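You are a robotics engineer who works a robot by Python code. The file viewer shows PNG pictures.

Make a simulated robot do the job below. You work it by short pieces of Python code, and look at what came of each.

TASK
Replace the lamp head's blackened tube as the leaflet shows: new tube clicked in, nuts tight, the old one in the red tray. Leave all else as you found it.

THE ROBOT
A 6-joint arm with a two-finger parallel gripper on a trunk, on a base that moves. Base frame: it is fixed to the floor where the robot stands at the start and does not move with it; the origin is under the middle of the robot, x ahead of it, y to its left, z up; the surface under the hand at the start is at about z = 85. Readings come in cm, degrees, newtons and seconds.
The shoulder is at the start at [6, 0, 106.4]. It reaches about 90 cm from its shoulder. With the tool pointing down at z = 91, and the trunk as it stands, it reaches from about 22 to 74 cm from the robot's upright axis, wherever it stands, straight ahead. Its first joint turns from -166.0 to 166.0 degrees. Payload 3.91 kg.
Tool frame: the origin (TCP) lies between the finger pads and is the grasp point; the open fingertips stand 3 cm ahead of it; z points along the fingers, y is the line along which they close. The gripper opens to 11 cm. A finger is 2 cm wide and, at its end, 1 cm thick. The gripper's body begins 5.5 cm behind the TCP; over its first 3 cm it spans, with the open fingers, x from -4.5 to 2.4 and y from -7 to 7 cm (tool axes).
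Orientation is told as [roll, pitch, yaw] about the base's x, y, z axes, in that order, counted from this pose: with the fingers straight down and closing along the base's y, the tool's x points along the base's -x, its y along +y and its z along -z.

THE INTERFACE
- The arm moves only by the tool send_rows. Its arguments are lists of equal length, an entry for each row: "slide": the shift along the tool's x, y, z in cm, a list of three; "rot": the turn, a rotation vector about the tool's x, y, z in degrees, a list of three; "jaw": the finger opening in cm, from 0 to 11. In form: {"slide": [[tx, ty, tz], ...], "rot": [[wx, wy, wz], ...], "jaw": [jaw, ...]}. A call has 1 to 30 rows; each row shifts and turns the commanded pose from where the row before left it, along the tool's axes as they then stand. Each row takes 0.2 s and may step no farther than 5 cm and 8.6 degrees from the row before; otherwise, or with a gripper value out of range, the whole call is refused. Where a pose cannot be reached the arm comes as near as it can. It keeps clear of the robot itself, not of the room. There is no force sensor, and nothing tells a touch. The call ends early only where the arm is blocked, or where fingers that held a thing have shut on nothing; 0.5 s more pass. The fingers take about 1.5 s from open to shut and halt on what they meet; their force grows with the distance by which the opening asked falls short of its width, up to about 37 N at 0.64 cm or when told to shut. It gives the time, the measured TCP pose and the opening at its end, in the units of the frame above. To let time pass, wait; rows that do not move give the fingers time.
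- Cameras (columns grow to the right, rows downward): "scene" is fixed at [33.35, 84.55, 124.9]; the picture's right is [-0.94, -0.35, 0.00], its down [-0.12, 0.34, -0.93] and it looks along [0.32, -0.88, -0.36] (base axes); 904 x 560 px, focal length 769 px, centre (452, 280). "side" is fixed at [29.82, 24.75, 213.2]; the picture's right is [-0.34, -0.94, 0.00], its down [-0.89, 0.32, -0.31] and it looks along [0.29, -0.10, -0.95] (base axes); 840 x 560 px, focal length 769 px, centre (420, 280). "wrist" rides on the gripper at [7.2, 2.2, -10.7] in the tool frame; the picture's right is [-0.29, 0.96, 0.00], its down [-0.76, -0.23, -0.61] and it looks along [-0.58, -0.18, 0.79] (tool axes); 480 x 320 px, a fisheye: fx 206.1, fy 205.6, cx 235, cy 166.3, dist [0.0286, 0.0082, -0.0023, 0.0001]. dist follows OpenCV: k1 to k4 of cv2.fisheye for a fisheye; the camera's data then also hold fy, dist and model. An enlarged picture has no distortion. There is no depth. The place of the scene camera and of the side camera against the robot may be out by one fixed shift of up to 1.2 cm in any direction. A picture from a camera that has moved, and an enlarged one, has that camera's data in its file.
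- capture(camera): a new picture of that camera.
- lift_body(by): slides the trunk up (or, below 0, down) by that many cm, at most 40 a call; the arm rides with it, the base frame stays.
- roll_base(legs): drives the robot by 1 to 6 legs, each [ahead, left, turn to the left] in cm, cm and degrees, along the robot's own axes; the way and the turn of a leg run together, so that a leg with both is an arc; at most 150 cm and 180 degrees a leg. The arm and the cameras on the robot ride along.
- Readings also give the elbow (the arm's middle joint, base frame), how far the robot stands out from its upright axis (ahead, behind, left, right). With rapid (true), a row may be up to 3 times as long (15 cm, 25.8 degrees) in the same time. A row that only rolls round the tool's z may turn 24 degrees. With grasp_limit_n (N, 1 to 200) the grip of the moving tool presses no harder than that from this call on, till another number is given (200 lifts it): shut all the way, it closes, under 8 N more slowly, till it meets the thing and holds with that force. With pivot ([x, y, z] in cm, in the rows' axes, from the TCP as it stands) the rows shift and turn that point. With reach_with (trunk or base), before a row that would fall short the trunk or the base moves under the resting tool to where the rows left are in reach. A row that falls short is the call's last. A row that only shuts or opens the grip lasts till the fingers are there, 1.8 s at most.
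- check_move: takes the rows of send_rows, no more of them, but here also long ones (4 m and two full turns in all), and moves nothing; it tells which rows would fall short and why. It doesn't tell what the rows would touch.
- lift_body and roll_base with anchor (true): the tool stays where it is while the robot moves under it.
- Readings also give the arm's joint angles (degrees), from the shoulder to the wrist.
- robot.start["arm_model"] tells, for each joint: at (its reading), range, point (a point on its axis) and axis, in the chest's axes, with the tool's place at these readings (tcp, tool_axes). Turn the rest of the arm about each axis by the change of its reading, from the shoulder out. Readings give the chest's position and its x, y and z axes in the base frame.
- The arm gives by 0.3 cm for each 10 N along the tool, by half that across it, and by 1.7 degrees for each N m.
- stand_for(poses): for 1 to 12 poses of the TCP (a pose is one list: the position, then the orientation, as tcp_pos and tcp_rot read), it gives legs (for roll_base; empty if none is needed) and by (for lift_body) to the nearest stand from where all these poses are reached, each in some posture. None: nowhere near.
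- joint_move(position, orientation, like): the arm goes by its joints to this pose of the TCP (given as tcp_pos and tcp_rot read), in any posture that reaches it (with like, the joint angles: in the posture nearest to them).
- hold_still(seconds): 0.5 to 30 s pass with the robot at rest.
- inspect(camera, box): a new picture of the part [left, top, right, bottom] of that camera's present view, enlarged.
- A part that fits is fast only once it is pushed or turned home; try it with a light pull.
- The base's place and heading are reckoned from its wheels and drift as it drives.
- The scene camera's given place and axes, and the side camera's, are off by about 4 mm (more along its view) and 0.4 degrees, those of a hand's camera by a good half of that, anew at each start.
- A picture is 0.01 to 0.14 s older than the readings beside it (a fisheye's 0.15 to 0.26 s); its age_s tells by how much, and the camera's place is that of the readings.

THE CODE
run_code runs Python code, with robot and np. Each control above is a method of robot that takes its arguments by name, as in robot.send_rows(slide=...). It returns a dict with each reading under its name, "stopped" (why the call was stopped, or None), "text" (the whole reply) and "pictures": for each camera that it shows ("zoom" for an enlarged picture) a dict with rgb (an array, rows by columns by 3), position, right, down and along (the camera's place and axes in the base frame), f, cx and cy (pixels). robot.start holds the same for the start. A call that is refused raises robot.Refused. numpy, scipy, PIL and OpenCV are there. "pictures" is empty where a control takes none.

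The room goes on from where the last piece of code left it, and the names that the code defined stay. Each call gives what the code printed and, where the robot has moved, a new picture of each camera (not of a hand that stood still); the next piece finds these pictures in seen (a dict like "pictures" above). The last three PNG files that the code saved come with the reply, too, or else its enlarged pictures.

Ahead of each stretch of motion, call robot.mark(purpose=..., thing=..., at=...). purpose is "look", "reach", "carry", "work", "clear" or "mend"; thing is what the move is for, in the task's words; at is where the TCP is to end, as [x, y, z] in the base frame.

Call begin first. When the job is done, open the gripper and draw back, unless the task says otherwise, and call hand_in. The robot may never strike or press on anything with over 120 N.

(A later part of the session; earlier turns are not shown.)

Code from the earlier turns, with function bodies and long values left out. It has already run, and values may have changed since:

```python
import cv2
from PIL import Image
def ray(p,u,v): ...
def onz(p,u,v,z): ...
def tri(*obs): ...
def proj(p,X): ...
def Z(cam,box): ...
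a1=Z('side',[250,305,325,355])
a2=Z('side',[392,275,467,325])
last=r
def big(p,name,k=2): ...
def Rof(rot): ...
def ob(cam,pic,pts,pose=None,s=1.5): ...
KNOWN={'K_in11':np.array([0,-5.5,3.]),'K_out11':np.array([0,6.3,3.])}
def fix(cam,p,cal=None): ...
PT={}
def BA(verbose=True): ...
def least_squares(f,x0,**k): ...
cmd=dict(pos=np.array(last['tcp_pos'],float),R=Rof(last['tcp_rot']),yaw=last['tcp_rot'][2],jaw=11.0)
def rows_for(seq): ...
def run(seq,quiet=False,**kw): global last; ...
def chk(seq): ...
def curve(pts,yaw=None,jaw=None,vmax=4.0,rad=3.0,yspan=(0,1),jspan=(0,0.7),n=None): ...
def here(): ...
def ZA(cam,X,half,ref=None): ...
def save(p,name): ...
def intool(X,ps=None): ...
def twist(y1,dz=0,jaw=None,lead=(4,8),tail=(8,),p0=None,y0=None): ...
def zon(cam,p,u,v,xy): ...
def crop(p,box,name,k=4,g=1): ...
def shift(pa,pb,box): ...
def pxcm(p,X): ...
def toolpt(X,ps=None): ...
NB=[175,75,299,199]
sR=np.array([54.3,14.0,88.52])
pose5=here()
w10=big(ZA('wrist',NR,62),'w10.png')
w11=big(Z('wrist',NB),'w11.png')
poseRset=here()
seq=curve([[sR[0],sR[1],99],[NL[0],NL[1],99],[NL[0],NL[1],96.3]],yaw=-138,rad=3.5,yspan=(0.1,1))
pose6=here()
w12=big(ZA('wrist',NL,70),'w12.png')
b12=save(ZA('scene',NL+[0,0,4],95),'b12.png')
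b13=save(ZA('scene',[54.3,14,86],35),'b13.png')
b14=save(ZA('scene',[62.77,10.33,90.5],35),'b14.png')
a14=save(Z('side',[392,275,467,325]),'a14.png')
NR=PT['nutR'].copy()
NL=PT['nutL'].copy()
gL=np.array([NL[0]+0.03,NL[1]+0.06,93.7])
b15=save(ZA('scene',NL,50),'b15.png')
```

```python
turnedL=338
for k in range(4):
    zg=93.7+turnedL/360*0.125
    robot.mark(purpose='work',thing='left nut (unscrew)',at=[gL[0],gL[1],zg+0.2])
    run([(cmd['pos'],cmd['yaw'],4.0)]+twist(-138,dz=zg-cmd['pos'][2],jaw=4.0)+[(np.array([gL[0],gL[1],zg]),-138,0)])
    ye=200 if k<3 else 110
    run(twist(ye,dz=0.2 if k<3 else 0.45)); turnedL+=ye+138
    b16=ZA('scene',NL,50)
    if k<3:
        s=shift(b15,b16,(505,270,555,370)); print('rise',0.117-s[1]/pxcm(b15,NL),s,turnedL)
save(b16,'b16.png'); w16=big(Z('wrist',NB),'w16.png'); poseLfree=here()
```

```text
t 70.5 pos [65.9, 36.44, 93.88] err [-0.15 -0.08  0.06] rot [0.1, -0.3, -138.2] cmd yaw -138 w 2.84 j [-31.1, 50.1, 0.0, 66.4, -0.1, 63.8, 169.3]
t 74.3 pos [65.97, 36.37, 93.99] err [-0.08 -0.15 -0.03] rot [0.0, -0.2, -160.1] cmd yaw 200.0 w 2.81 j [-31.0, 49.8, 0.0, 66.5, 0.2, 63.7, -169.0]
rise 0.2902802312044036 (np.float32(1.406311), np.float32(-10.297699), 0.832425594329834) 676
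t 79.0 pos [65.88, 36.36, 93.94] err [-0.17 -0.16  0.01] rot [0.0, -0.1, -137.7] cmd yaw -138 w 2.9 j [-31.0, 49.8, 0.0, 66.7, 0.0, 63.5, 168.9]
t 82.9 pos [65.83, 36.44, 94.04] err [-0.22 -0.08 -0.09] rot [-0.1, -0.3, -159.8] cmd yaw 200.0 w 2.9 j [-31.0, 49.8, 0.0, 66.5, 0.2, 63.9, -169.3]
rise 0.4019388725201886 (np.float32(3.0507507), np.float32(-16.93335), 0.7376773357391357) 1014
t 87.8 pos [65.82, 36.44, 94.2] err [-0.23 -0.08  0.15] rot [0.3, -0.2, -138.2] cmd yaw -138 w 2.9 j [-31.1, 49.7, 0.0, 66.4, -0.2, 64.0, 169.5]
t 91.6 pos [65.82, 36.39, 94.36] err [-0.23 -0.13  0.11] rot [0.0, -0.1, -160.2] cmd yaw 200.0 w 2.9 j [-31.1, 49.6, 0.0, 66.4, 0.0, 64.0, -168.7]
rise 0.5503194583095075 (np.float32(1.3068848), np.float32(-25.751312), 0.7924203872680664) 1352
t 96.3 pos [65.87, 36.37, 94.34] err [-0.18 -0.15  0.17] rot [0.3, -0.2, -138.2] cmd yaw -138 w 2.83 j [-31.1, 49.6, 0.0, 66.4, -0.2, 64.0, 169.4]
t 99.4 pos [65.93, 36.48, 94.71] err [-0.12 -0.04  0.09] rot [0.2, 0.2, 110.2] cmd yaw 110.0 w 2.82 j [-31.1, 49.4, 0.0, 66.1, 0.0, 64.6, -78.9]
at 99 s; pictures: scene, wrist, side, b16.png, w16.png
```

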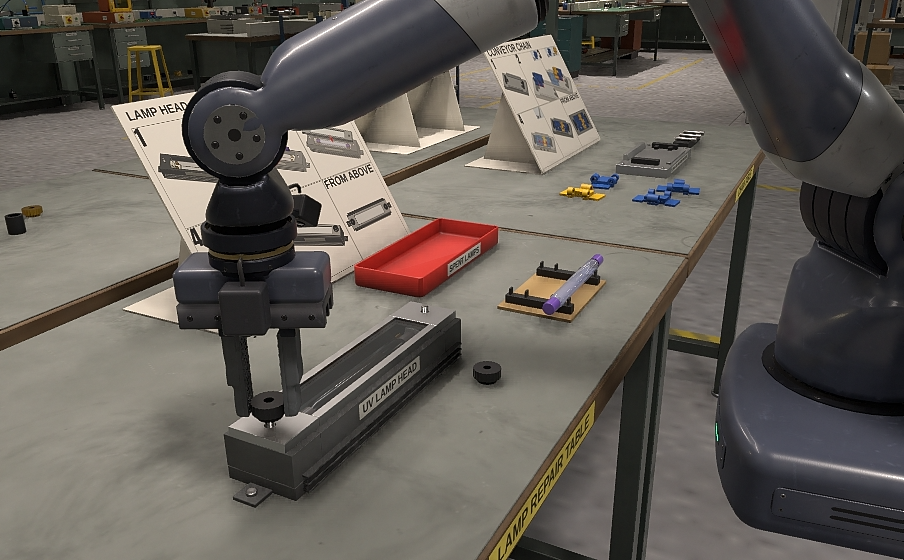

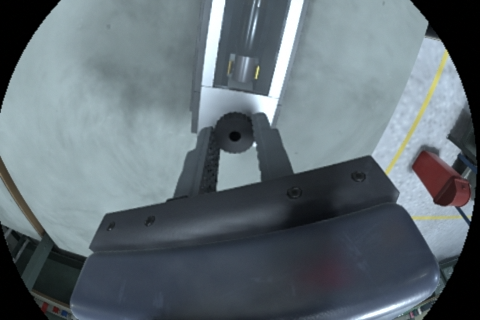

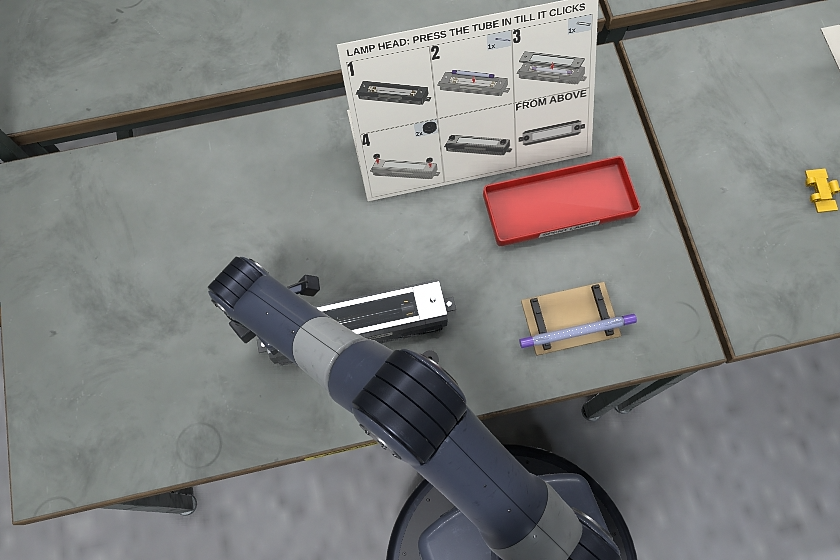

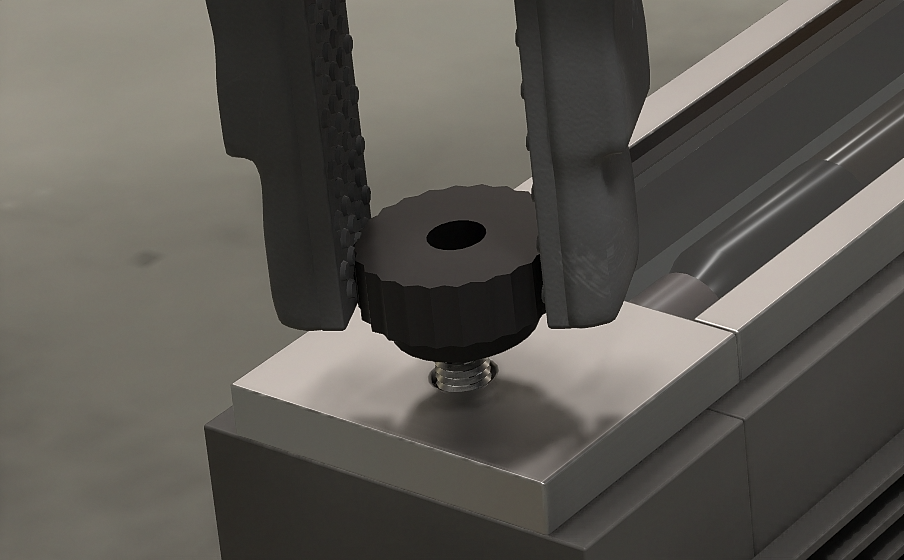

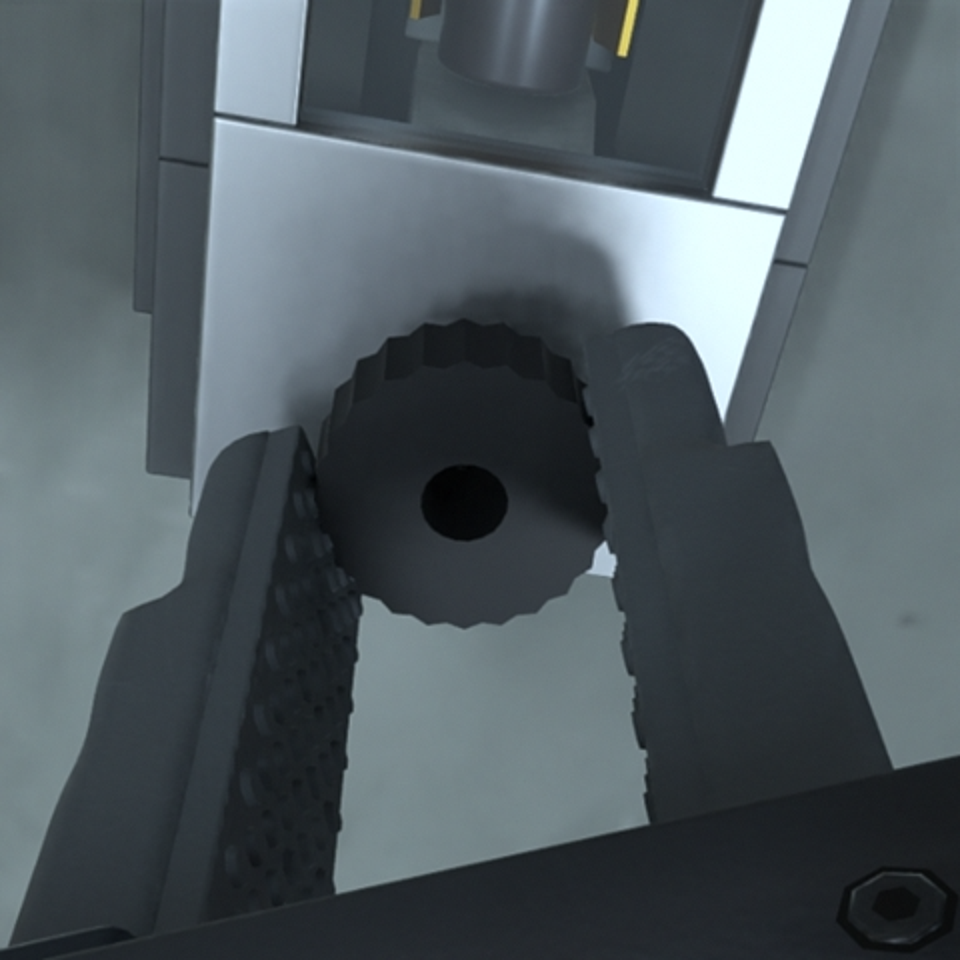

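```python
X=zon('scene',b16,456,235,NL); print(X,X[2]-NL[2])
print(tri((fix('scene',b16),456.5,235.5),(fix('wrist',w16),464.5,502.5)))
print('nutR parked',tri((fix('scene',b13),457.5,243.5),(fix('wrist',w11),465.5,507.5)),poseRset)
print('studR',tri((fix('scene',b14),455.5,241),(fix('side',a14),455.5,263.5)))
print(last['text'])
```

```text
[65.94 36.41 92.68] 0.8160562275229353
(array([65.99, 36.3 , 92.6 ]), [0.021, 0.021])
nutR parked (array([54.23, 13.94, 86.54]), [0.084, 0.084]) {'pos': array([54.26, 13.86, 88.57]), 'rot': array([-0.3, -0.2, 20.2])}
studR (array([62.74, 10.36, 91.12]), [0.002, 0.002])
time_s: 99.4
tcp_pos: [65.93, 36.48, 94.71]
tcp_rot: [0.2, 0.2, 110.2]
width: 2.82
joint angles: [-31.1, 49.4, 0.0, 66.1, 0.0, 64.6, -78.9]
elbow: [40.93, 21.31, 132.11]
joints allow a turn about the tool's z of: [250.0, -90.0]
trunk travel left (down, up): [-50.4, 8.6]
robot x, y, heading: [13.0, 8.07, 0.3]
stands out: [59.0, 29.6, 33.8, 29.6]
chest position: [13.22, 8.17, 106.45]
chest axes: [[1.0, 0.0014, -0.0009], [-0.0014, 1.0, -0.0012], [0.0009, 0.0012, 1.0]]
at 99 s; pictures: none, as the robot has not moved
```

```python
sL=np.array([56.0,34.0,88.6])
AX=(NL-NR)[:2]/np.linalg.norm((NL-NR)[:2]); YW=float(np.degrees(np.arctan2(AX[1],AX[0]))); C=(NL+NR)/2; print(YW,C)
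robot.mark(purpose='carry',thing='left nut',at=list(sL))
p=cmd['pos']
seq=curve([[p[0],p[1],98.0],[sL[0],sL[1],98.0],sL+[0,0,0.3]],yaw=92,rad=2.5,yspan=(0.15,0.9),vmax=2.6)
run(seq+[(sL+[0,0,0.1],92,0),(sL,92,0),(sL,92,5.0)])
w17=big(Z('wrist',NB),'w17.png'); poseLset=here()
robot.mark(purpose='reach',thing='cover',at=[C[0],C[1],92.6])
seq=curve([[sL[0],sL[1],98],[C[0],C[1],98],[C[0],C[1],94.8]],yaw=YW,jaw=7.6,rad=3,jspan=(0.35,0.8),vmax=3.2)
run(seq); pose8=here()
w18=big(Z('wrist',[140,10,340,200]),'w18.png'); b18=save(ZA('scene',[C[0],C[1],91],70),'b18.png')
```

```text
82.85223322998928 [64.38 23.41 91.86]
t 102.9 pos [55.84, 33.91, 88.62] err [-0.16 -0.09  0.02] rot [0.0, 0.1, 92.0] cmd yaw 92 w 5.01 j [-35.0, 43.6, 0.0, 90.8, -0.2, 45.6, -56.8]
t 105.7 pos [64.3, 23.4, 94.91] err [-0.08 -0.01  0.11] rot [0.0, 0.4, 83.0] cmd yaw 82.9 w 7.58 j [-18.7, 39.9, 0.0, 83.1, -0.3, 57.0, -64.1]
at 106 s; pictures: scene, wrist, side, w17.png, w18.png, b18.png
```

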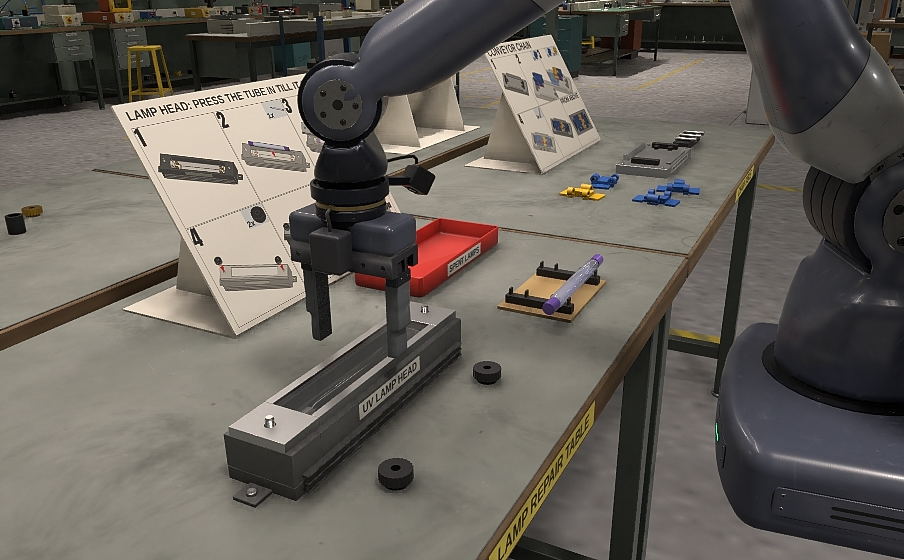

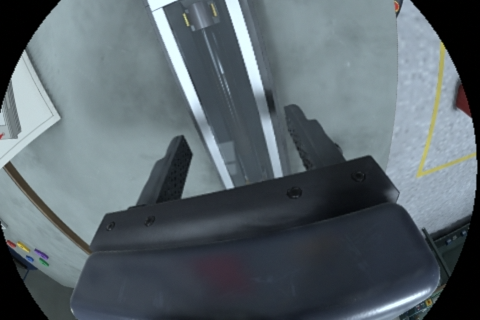

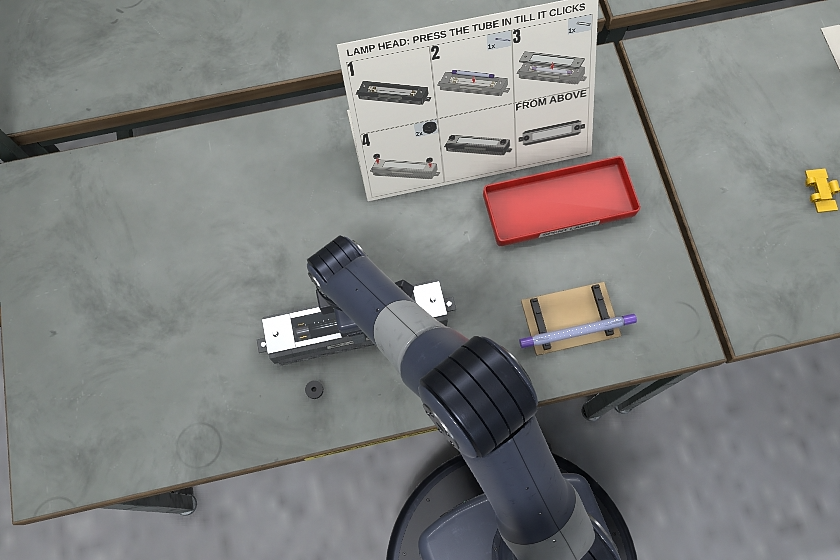

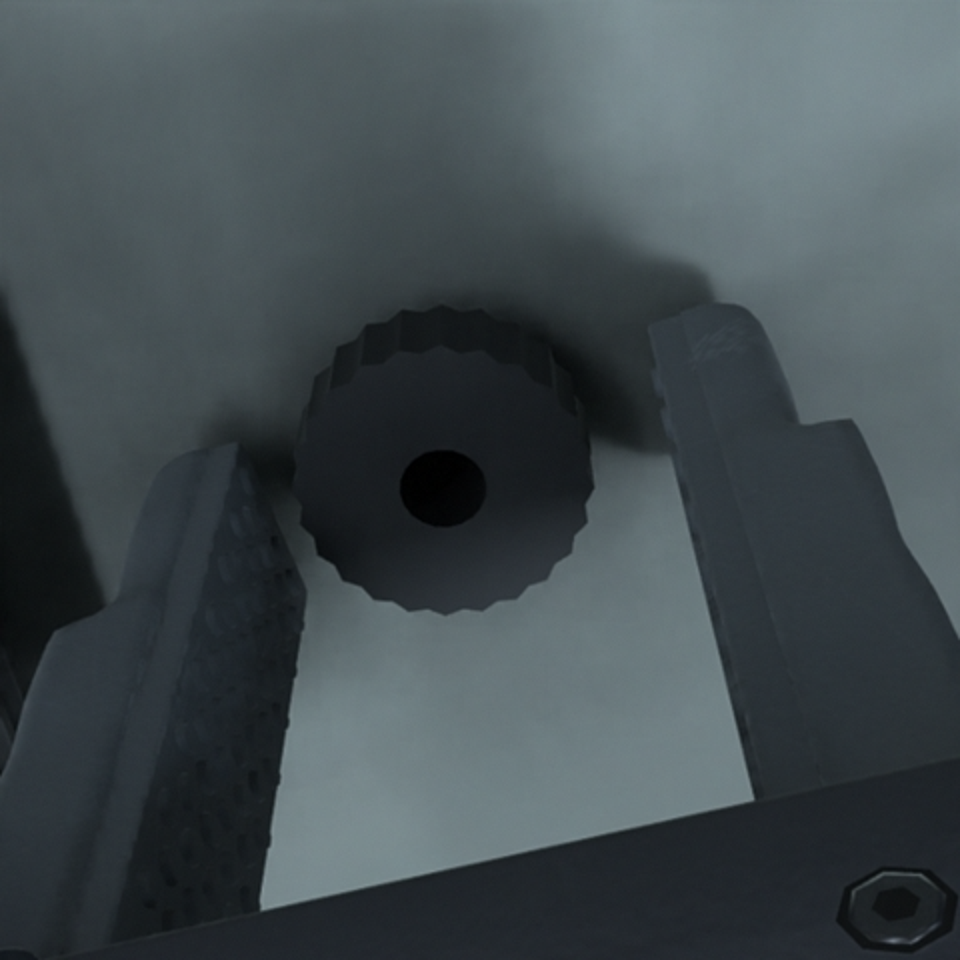

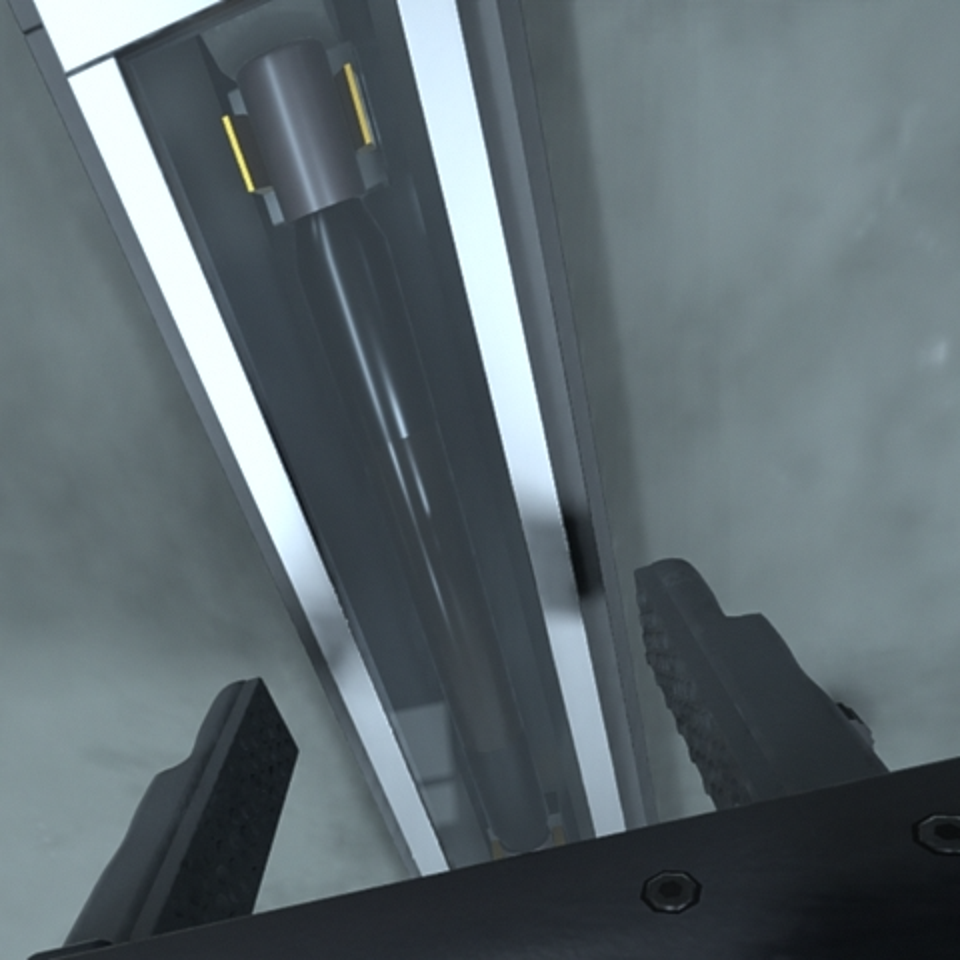

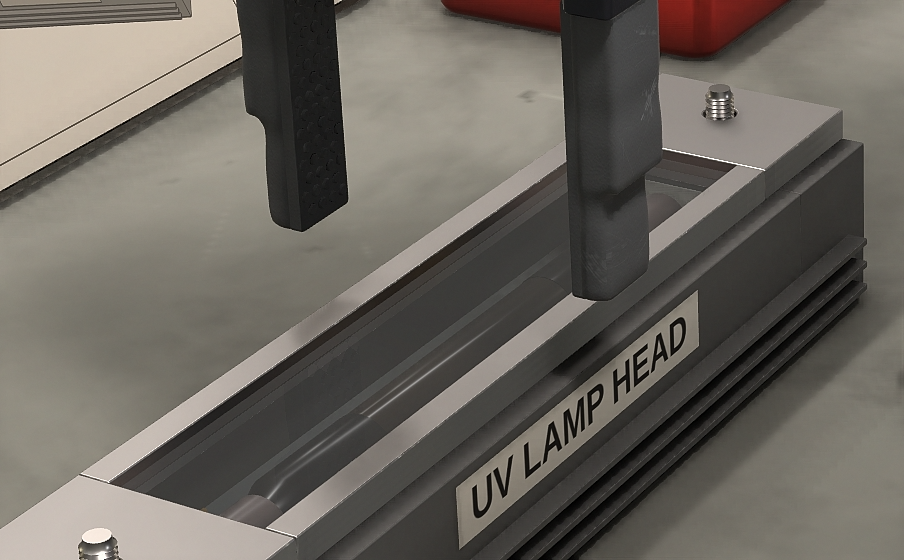

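```python
Wf=fix('wrist',w18)
for uv in [(68,75),(420,876),(455,0),(625,832)]: print(intool(onz(Wf,uv[0]+.5,uv[1]+.5,90.35)))
def lamp(X): 
    d=np.array(X)-C; return np.array([d[:2]@AX, d[0]*AX[1]-d[1]*AX[0], X[2]])
print('tcp',lamp(last['tcp_pos']))
Sf=fix('scene',b18)
for k in ([-1,-3.79,3],[1,-3.79,3],[-1,3.79,3]): print(k,proj(Sf,toolpt(k)))
a19=save(ZA('side',[56,34,86],25),'a19.png'); b19=save(ZA('scene',[56,34,86],45),'b19.png'); b20=save(Z('scene',[190,385,390,510]),'b20.png')
```

```text
[10.34 -2.76  4.63]
[-6.72 -2.85  4.51]
[9.43 2.96 4.63]
[-6.76  2.95  4.51]
tcp [-0.02 -0.08 94.91]
[-1, -3.79, 3] [303.26 235.92]
[1, -3.79, 3] [351.28 204.04]
[-1, 3.79, 3] [568.33 298.29]
at 106 s; pictures: a19.png, b19.png, b20.png
```

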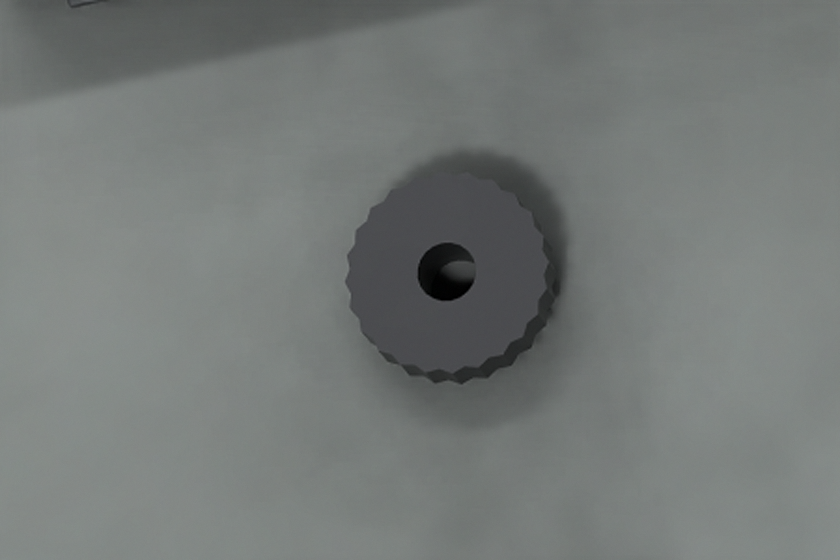

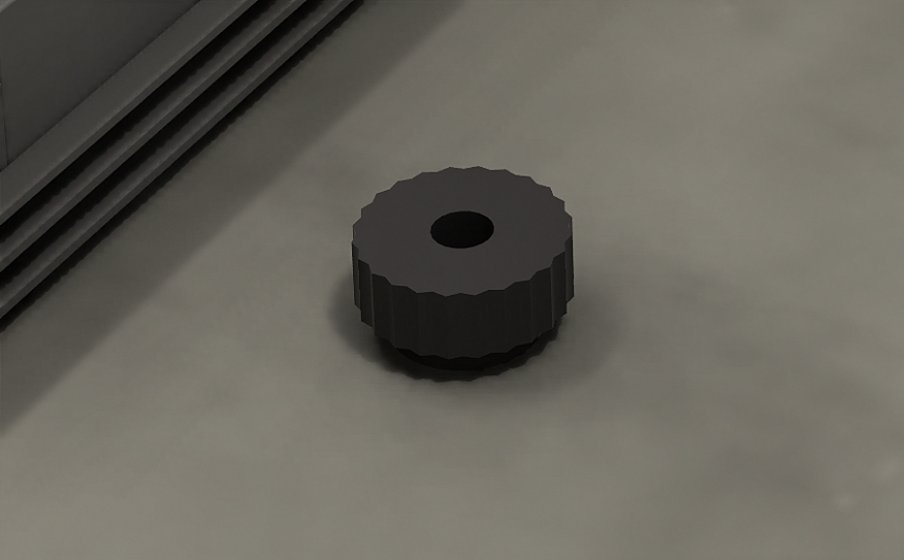

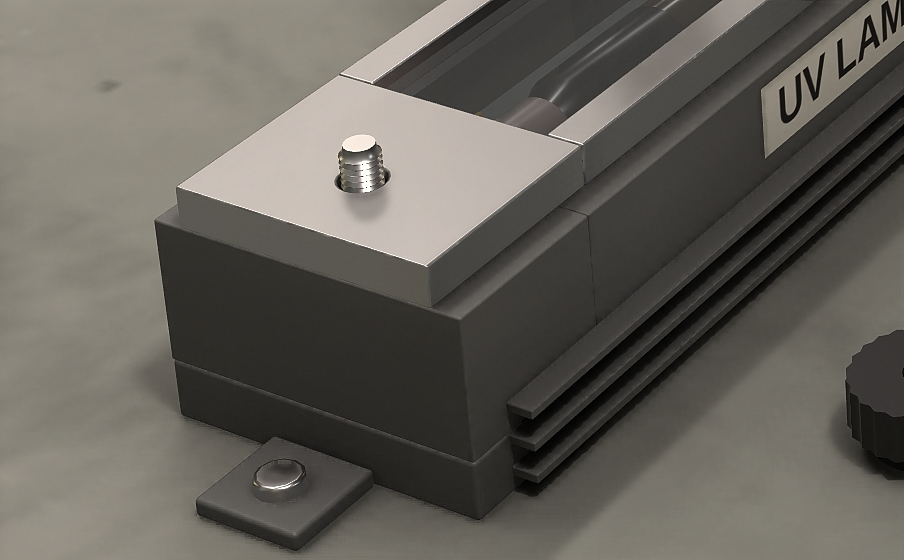

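```python
pL=tri((fix('side',a19),447,271.5),(fix('scene',b19),462.5,230)); print('left nut parked',pL)
gC=np.array([C[0],C[1],92.5])
robot.mark(purpose='reach',thing='cover',at=list(gC))
run(curve([gC],vmax=1.0)+[(gC,YW,0)],grasp_limit_n=30)
poseCg=here(); b21=save(ZA('scene',[C[0],C[1],91],70),'b21.png'); w21=big(Z('wrist',[140,10,340,200]),'w21.png')
```

```text
left nut parked (array([56.06, 33.6 , 86.54]), [0.003, 0.003])
t 108.1 pos [64.32, 23.29, 92.59] err [-0.06 -0.12  0.09] rot [0.0, 0.0, 83.0] cmd yaw 82.9 w 5.89 j [-18.6, 42.3, 0.0, 83.9, 0.0, 53.7, -64.4]
at 108 s; pictures: scene, wrist, side, b21.png, w21.png
```

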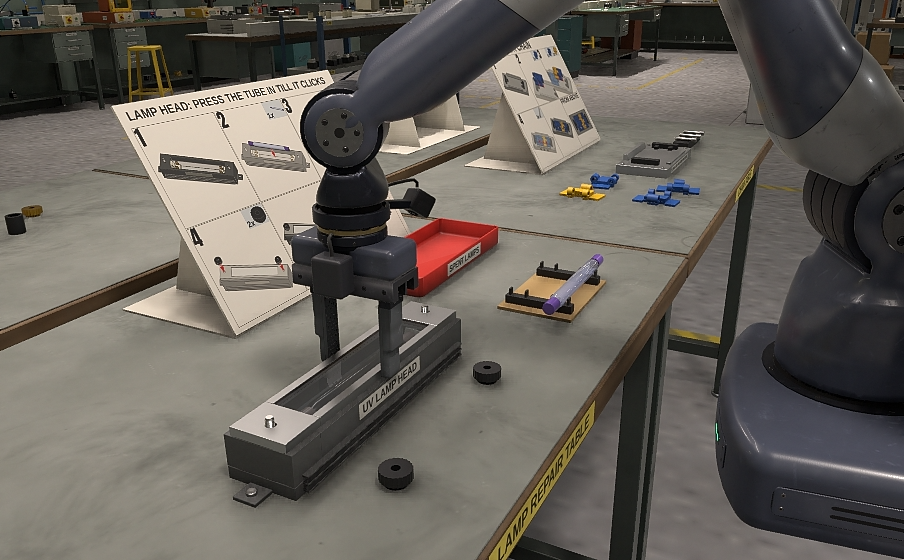

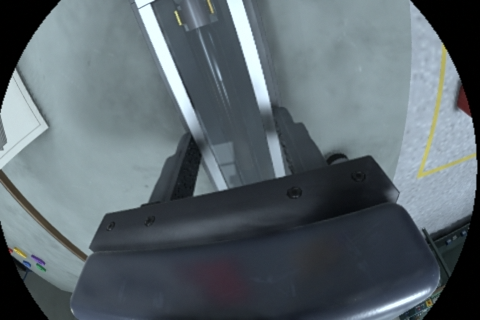

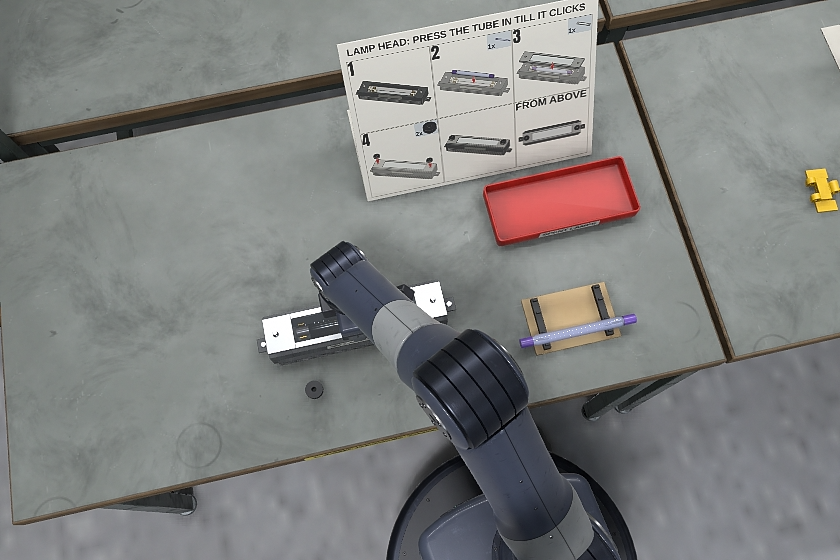

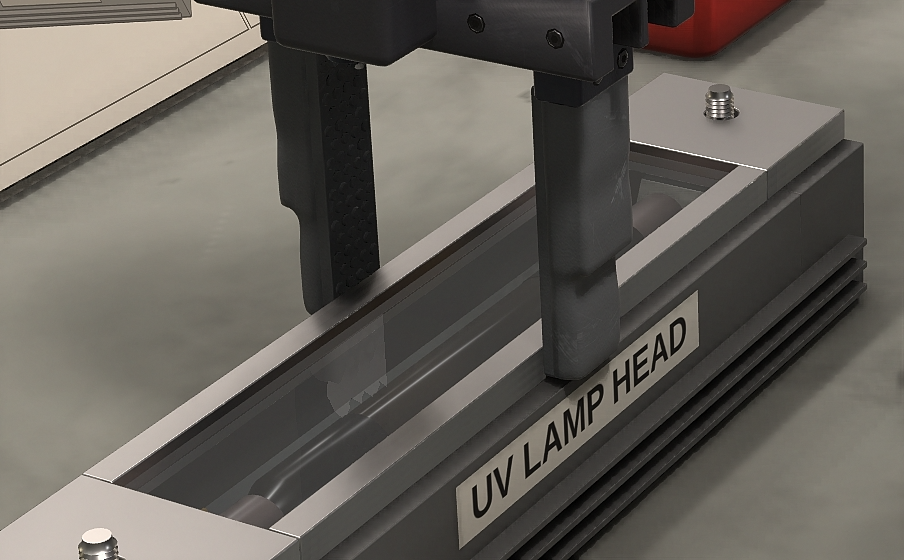

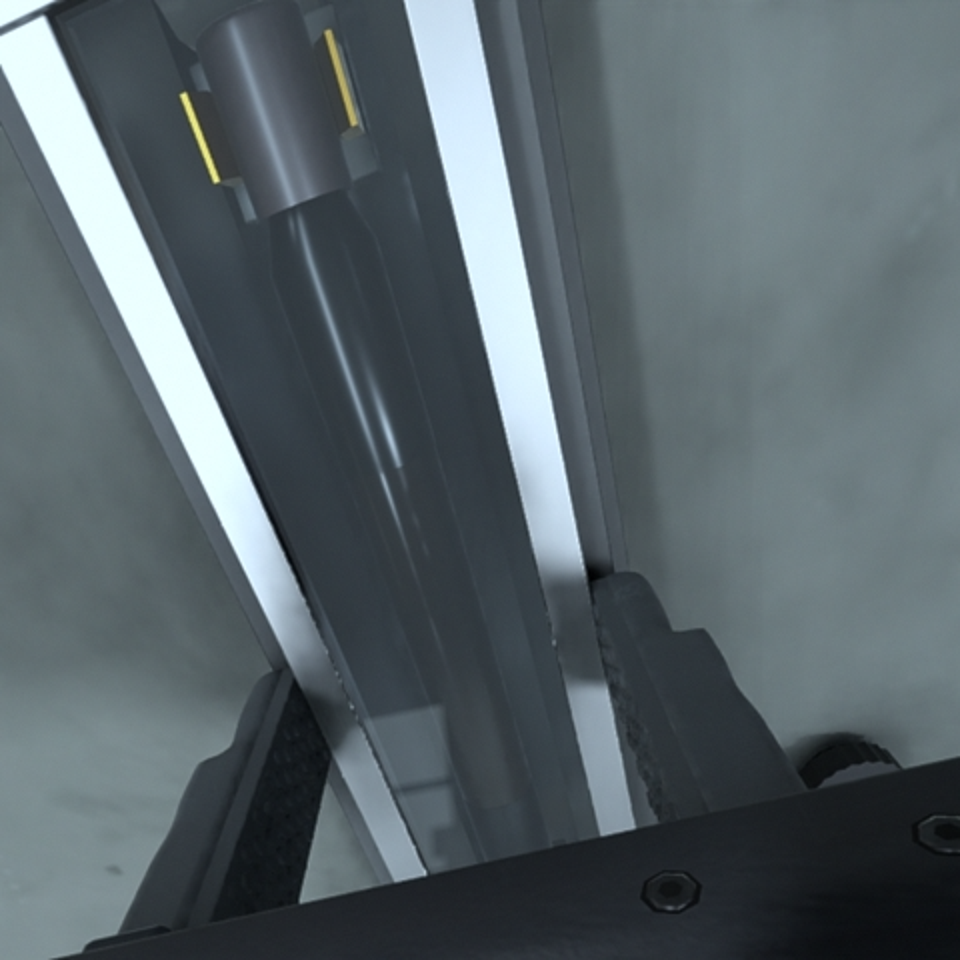

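```python
LAT=np.array([AX[1],-AX[0],0]); AX3=np.array([AX[0],AX[1],0])
sC=gC+LAT*11.8; sC[2]=88.12
robot.mark(purpose='carry',thing='cover',at=list(sC))
run(curve([gC+[0,0,2.6]],vmax=0.7))
poseCup=here(); b22=save(Z('scene',[200,270,490,500]),'b22.png'); w22=big(Z('wrist',[140,10,340,200]),'w22.png'); a22=save(Z('side',[245,260,470,410]),'a22.png')
```

```text
t 109.5 pos [64.26, 23.19, 95.12] err [-0.12 -0.22  0.02] rot [0.0, 0.1, 83.0] cmd yaw 82.9 w 5.89 j [-18.5, 39.7, 0.0, 83.0, 0.0, 57.3, -64.4]
at 110 s; pictures: scene, wrist, side, b22.png, w22.png, a22.png
```

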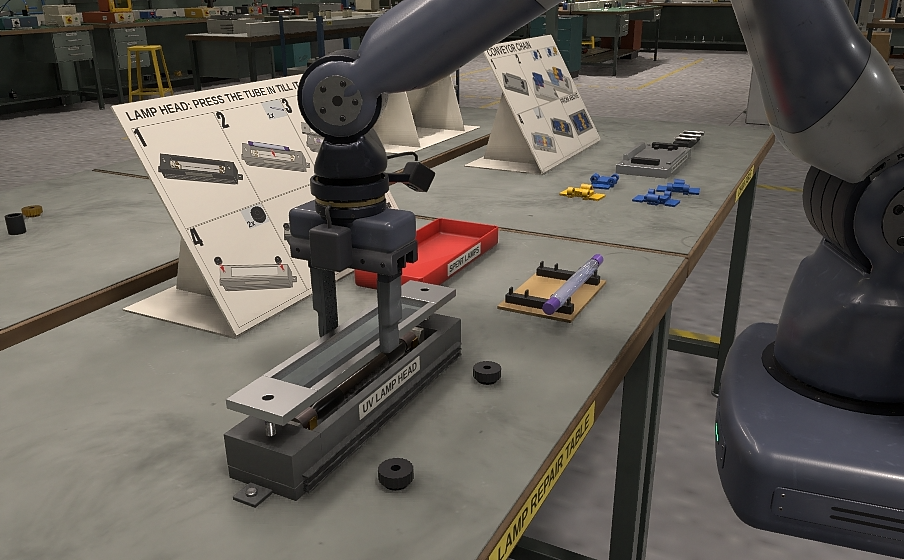

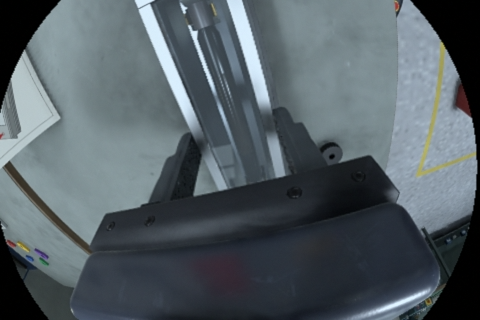

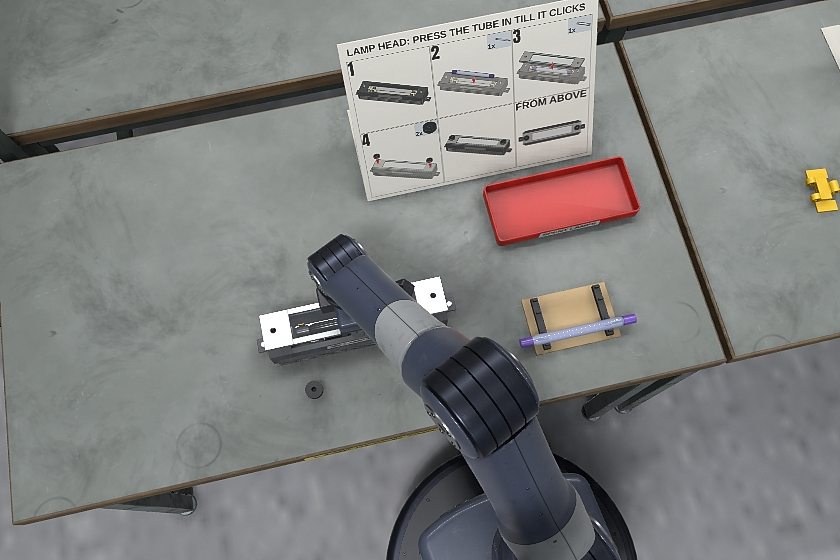

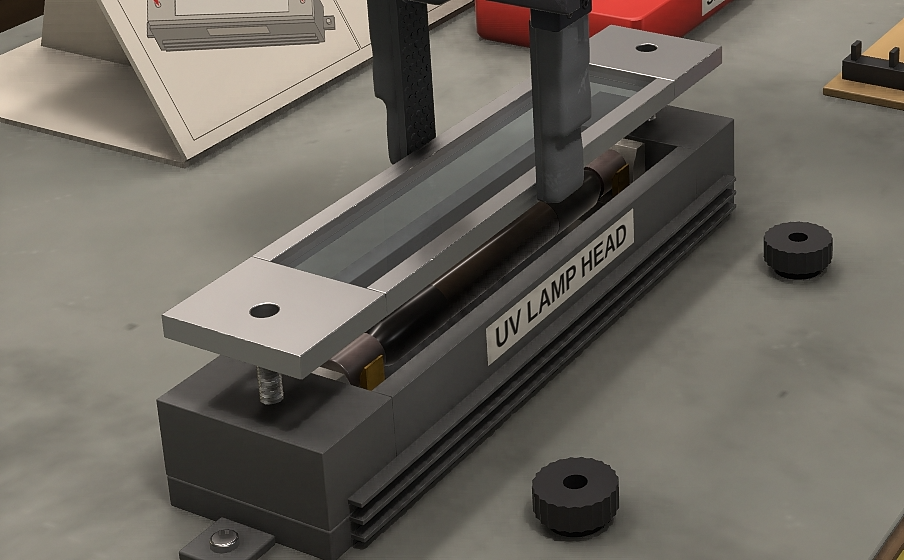

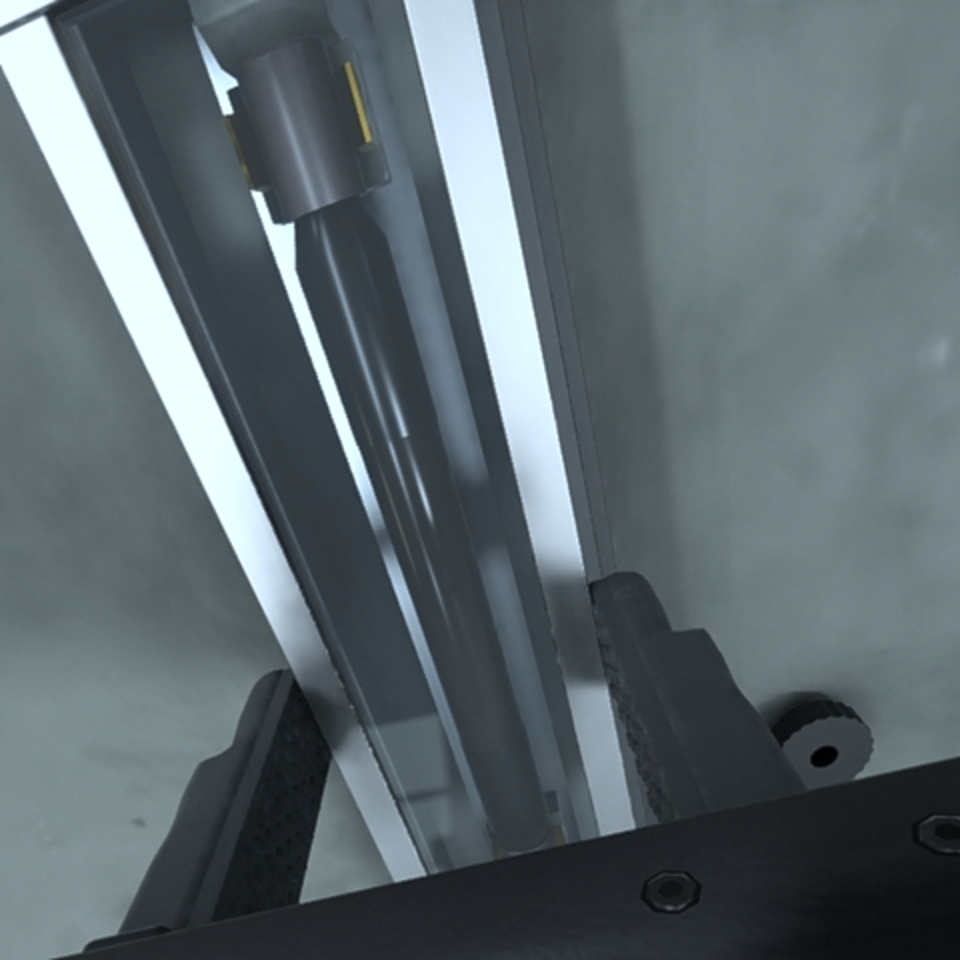

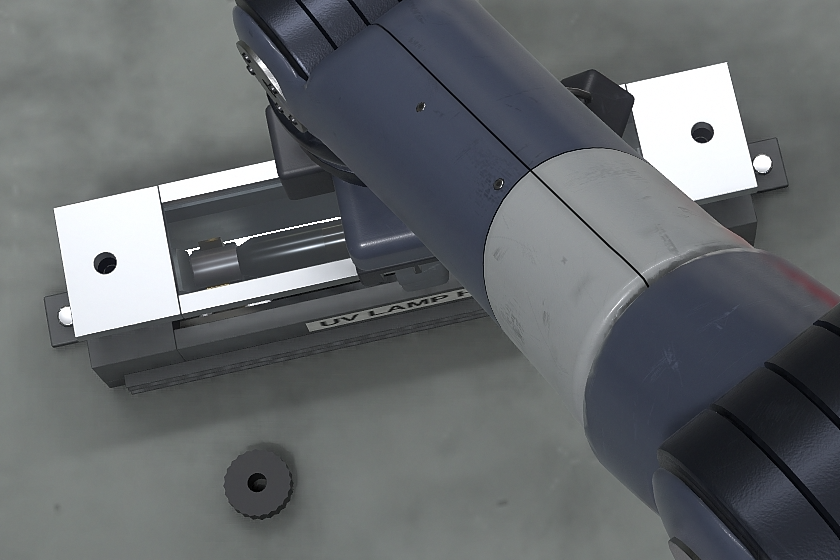

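```python
print('holes',[lamp(tri((fix('side',a22),*u),(fix('scene',b22),*v))[0]) for u,v in (((106,263.5),(264.5,311)),((703,132.5),(647,48)))])
sC[2]=88.08
p=cmd['pos']
seq=curve([[p[0],p[1],96.6],[sC[0],sC[1],96.6],sC+[0,0,0.35]],rad=2.5,vmax=2.4)
run(seq+[(sC+[0,0,0.12],YW,0),(sC,YW,0),(sC,YW,0),(sC,YW,7.4)])
poseCset=here()
b23=save(Z('scene',[240,350,400,450]),'b23.png'); b24=save(Z('scene',[345,290,485,377]),'b24.png'); a23=save(Z('side',[230,200,500,380]),'a23.png')
```

```text
holes [array([13.11, -0.05, 92.89]), array([-13.21,  -0.04,  92.94])]
t 113.4 pos [76.03, 21.84, 88.15] err [-0.06 -0.1   0.07] rot [0.0, 0.1, 83.0] cmd yaw 82.9 w 7.35 j [-13.5, 60.4, 0.0, 57.4, -0.1, 62.2, -69.4]
at 113 s; pictures: scene, wrist, side, b23.png, b24.png, a23.png
```

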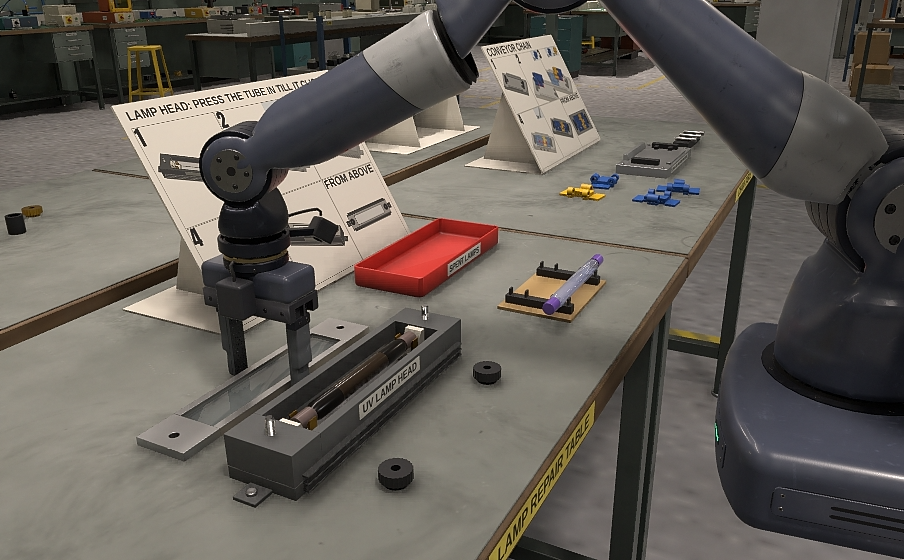

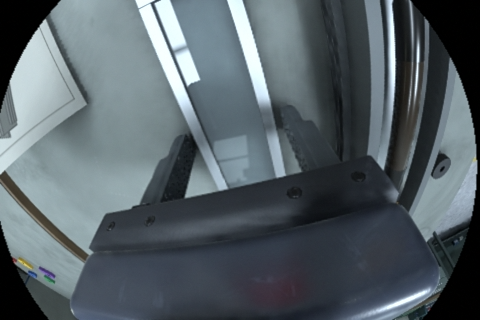

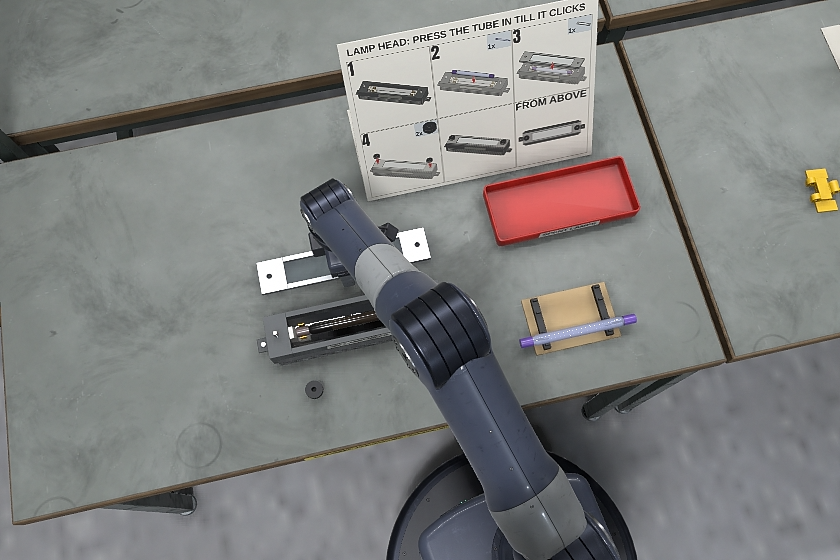

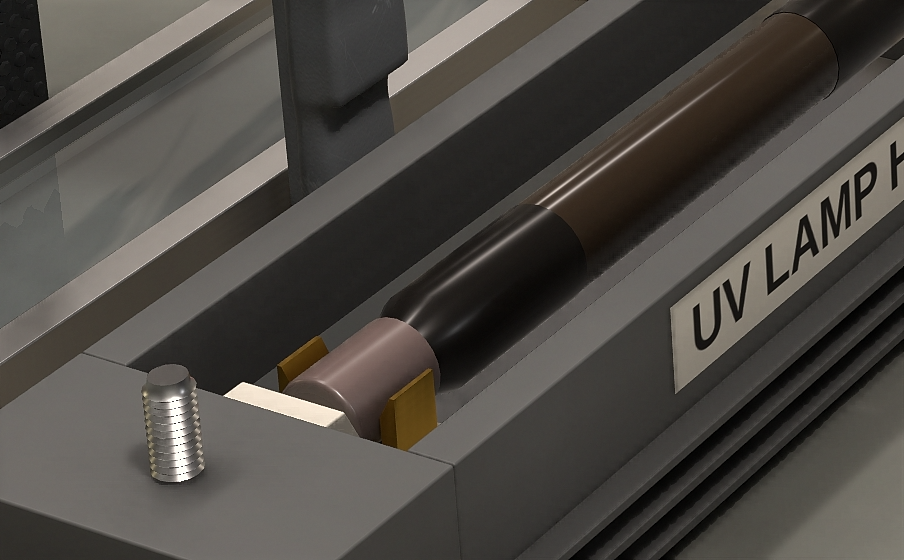

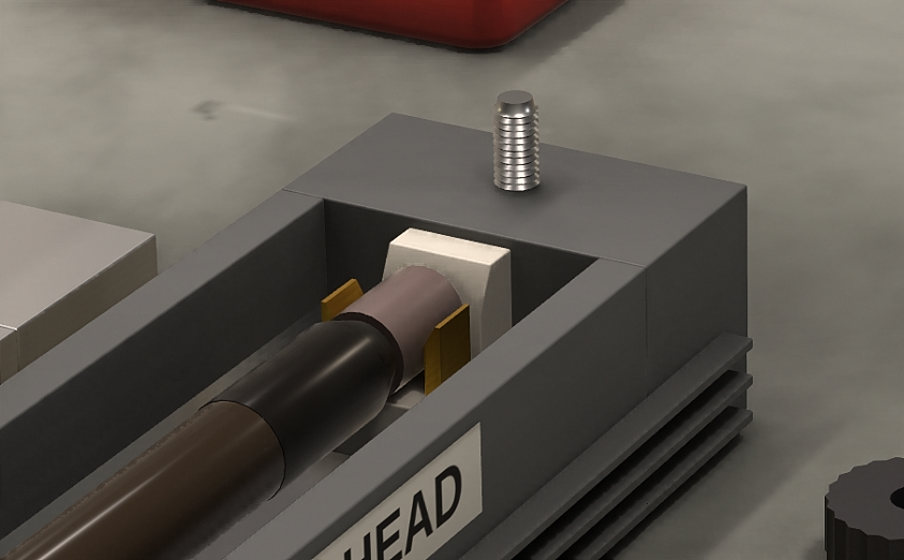

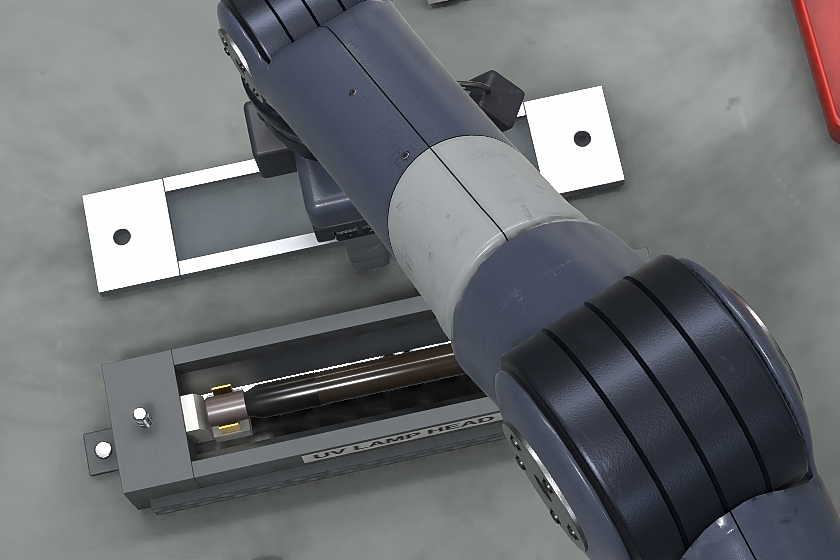

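```python
S3,S4=fix('scene',b23),fix('scene',b24)
def onlat(p,u,v,l=0):
    o,d=ray(p,u+.5,v+.5); t=(l-(o-C)@LAT)/(d@LAT); return lamp(o+t*d)
print('cavity',lamp(onz(S4,324,199,89.44)),lamp(onz(S4,599,258,89.44)),lamp(onz(S3,127,366,89.44)),lamp(onz(S3,404,451,89.44)))
print('stop top R',[lamp(onz(S4,u,v,89.1)) for u,v in((411,228),(510,250),(391,243),(490,265))])
# clip tops
print('clipR near',lamp(tri((S4,468,304),(fix('side',a2),229,427))[0]),lamp(tri((S4,438,327),(fix('side',a2),163,441))[0]))
print('clipR far',lamp(tri((S4,354,279),(fix('side',a2),197,289))[0]),lamp(tri((S4,323,301),(fix('side',a2),131,303))[0]))
print('clipL near',lamp(tri((S3,430,370),(fix('side',a1),631,351))[0]),lamp(tri((S3,390,400),(fix('side',a1),564,365))[0]))
print('clipL far',lamp(tri((S3,319,336),(fix('side',a1),606,210))[0]),lamp(tri((S3,279,365),(fix('side',a1),538,224))[0]))
def world(a,l,z): X=C+AX3*a+LAT*l; X[2]=z; return X
def draw_tube(cam,p,ctr,ax,name,L=20.0,r=0.85,rg=1.0,cap=2.0,col=(0,255,0)):
    f=fix(cam,p); im=np.ascontiguousarray(p['rgb']).copy(); ax=np.array(ax)/np.linalg.norm(ax)
    e1=np.cross(ax,[0,0,1]); e1/=np.linalg.norm(e1); e2=np.cross(e1,ax)
    for a,rr in((-L/2,r),(-L/2+cap,r),(L/2-cap,r),(L/2,r),(-4,rg),(4,rg)):
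        for t in np.linspace(0,2*np.pi,48,endpoint=False):
            u,v=proj(f,ctr+ax*a+rr*(np.cos(t)*e1+np.sin(t)*e2))
            if 0<u<2000 and 0<v<2000: cv2.circle(im,(int(u),int(v)),1,col,-1)
    Image.fromarray(im).save(name)
a25=Z('side',[270,305,345,355])
for cam,p,n in(('scene',b23,'o1.png'),('scene',b24,'o2.png'),('side',a25,'o3.png')): draw_tube(cam,p,world(0,0,88.0),AX3,n)
```

```text
cavity [-11.2    2.75  89.44] [-11.17  -2.67  89.44] [11.16  2.7  89.44] [11.2  -2.66 89.44]
stop top R [array([-11.46,   1.17,  89.1 ]), array([-11.43,  -0.8 ,  89.1 ]), array([-10.78,   1.17,  89.1 ]), array([-10.75,  -0.79,  89.1 ])]
clipR near [-9.47 -1.1  88.98] [-8.47 -1.1  88.99]
clipR far [-9.47  1.11 88.98] [-8.46  1.1  89.  ]
clipL near [ 8.48 -1.08 88.94] [ 9.48 -1.07 88.94]
clipL far [ 8.46  1.11 88.96] [ 9.48  1.11 88.98]
at 113 s; pictures: o1.png, o2.png, o3.png
```

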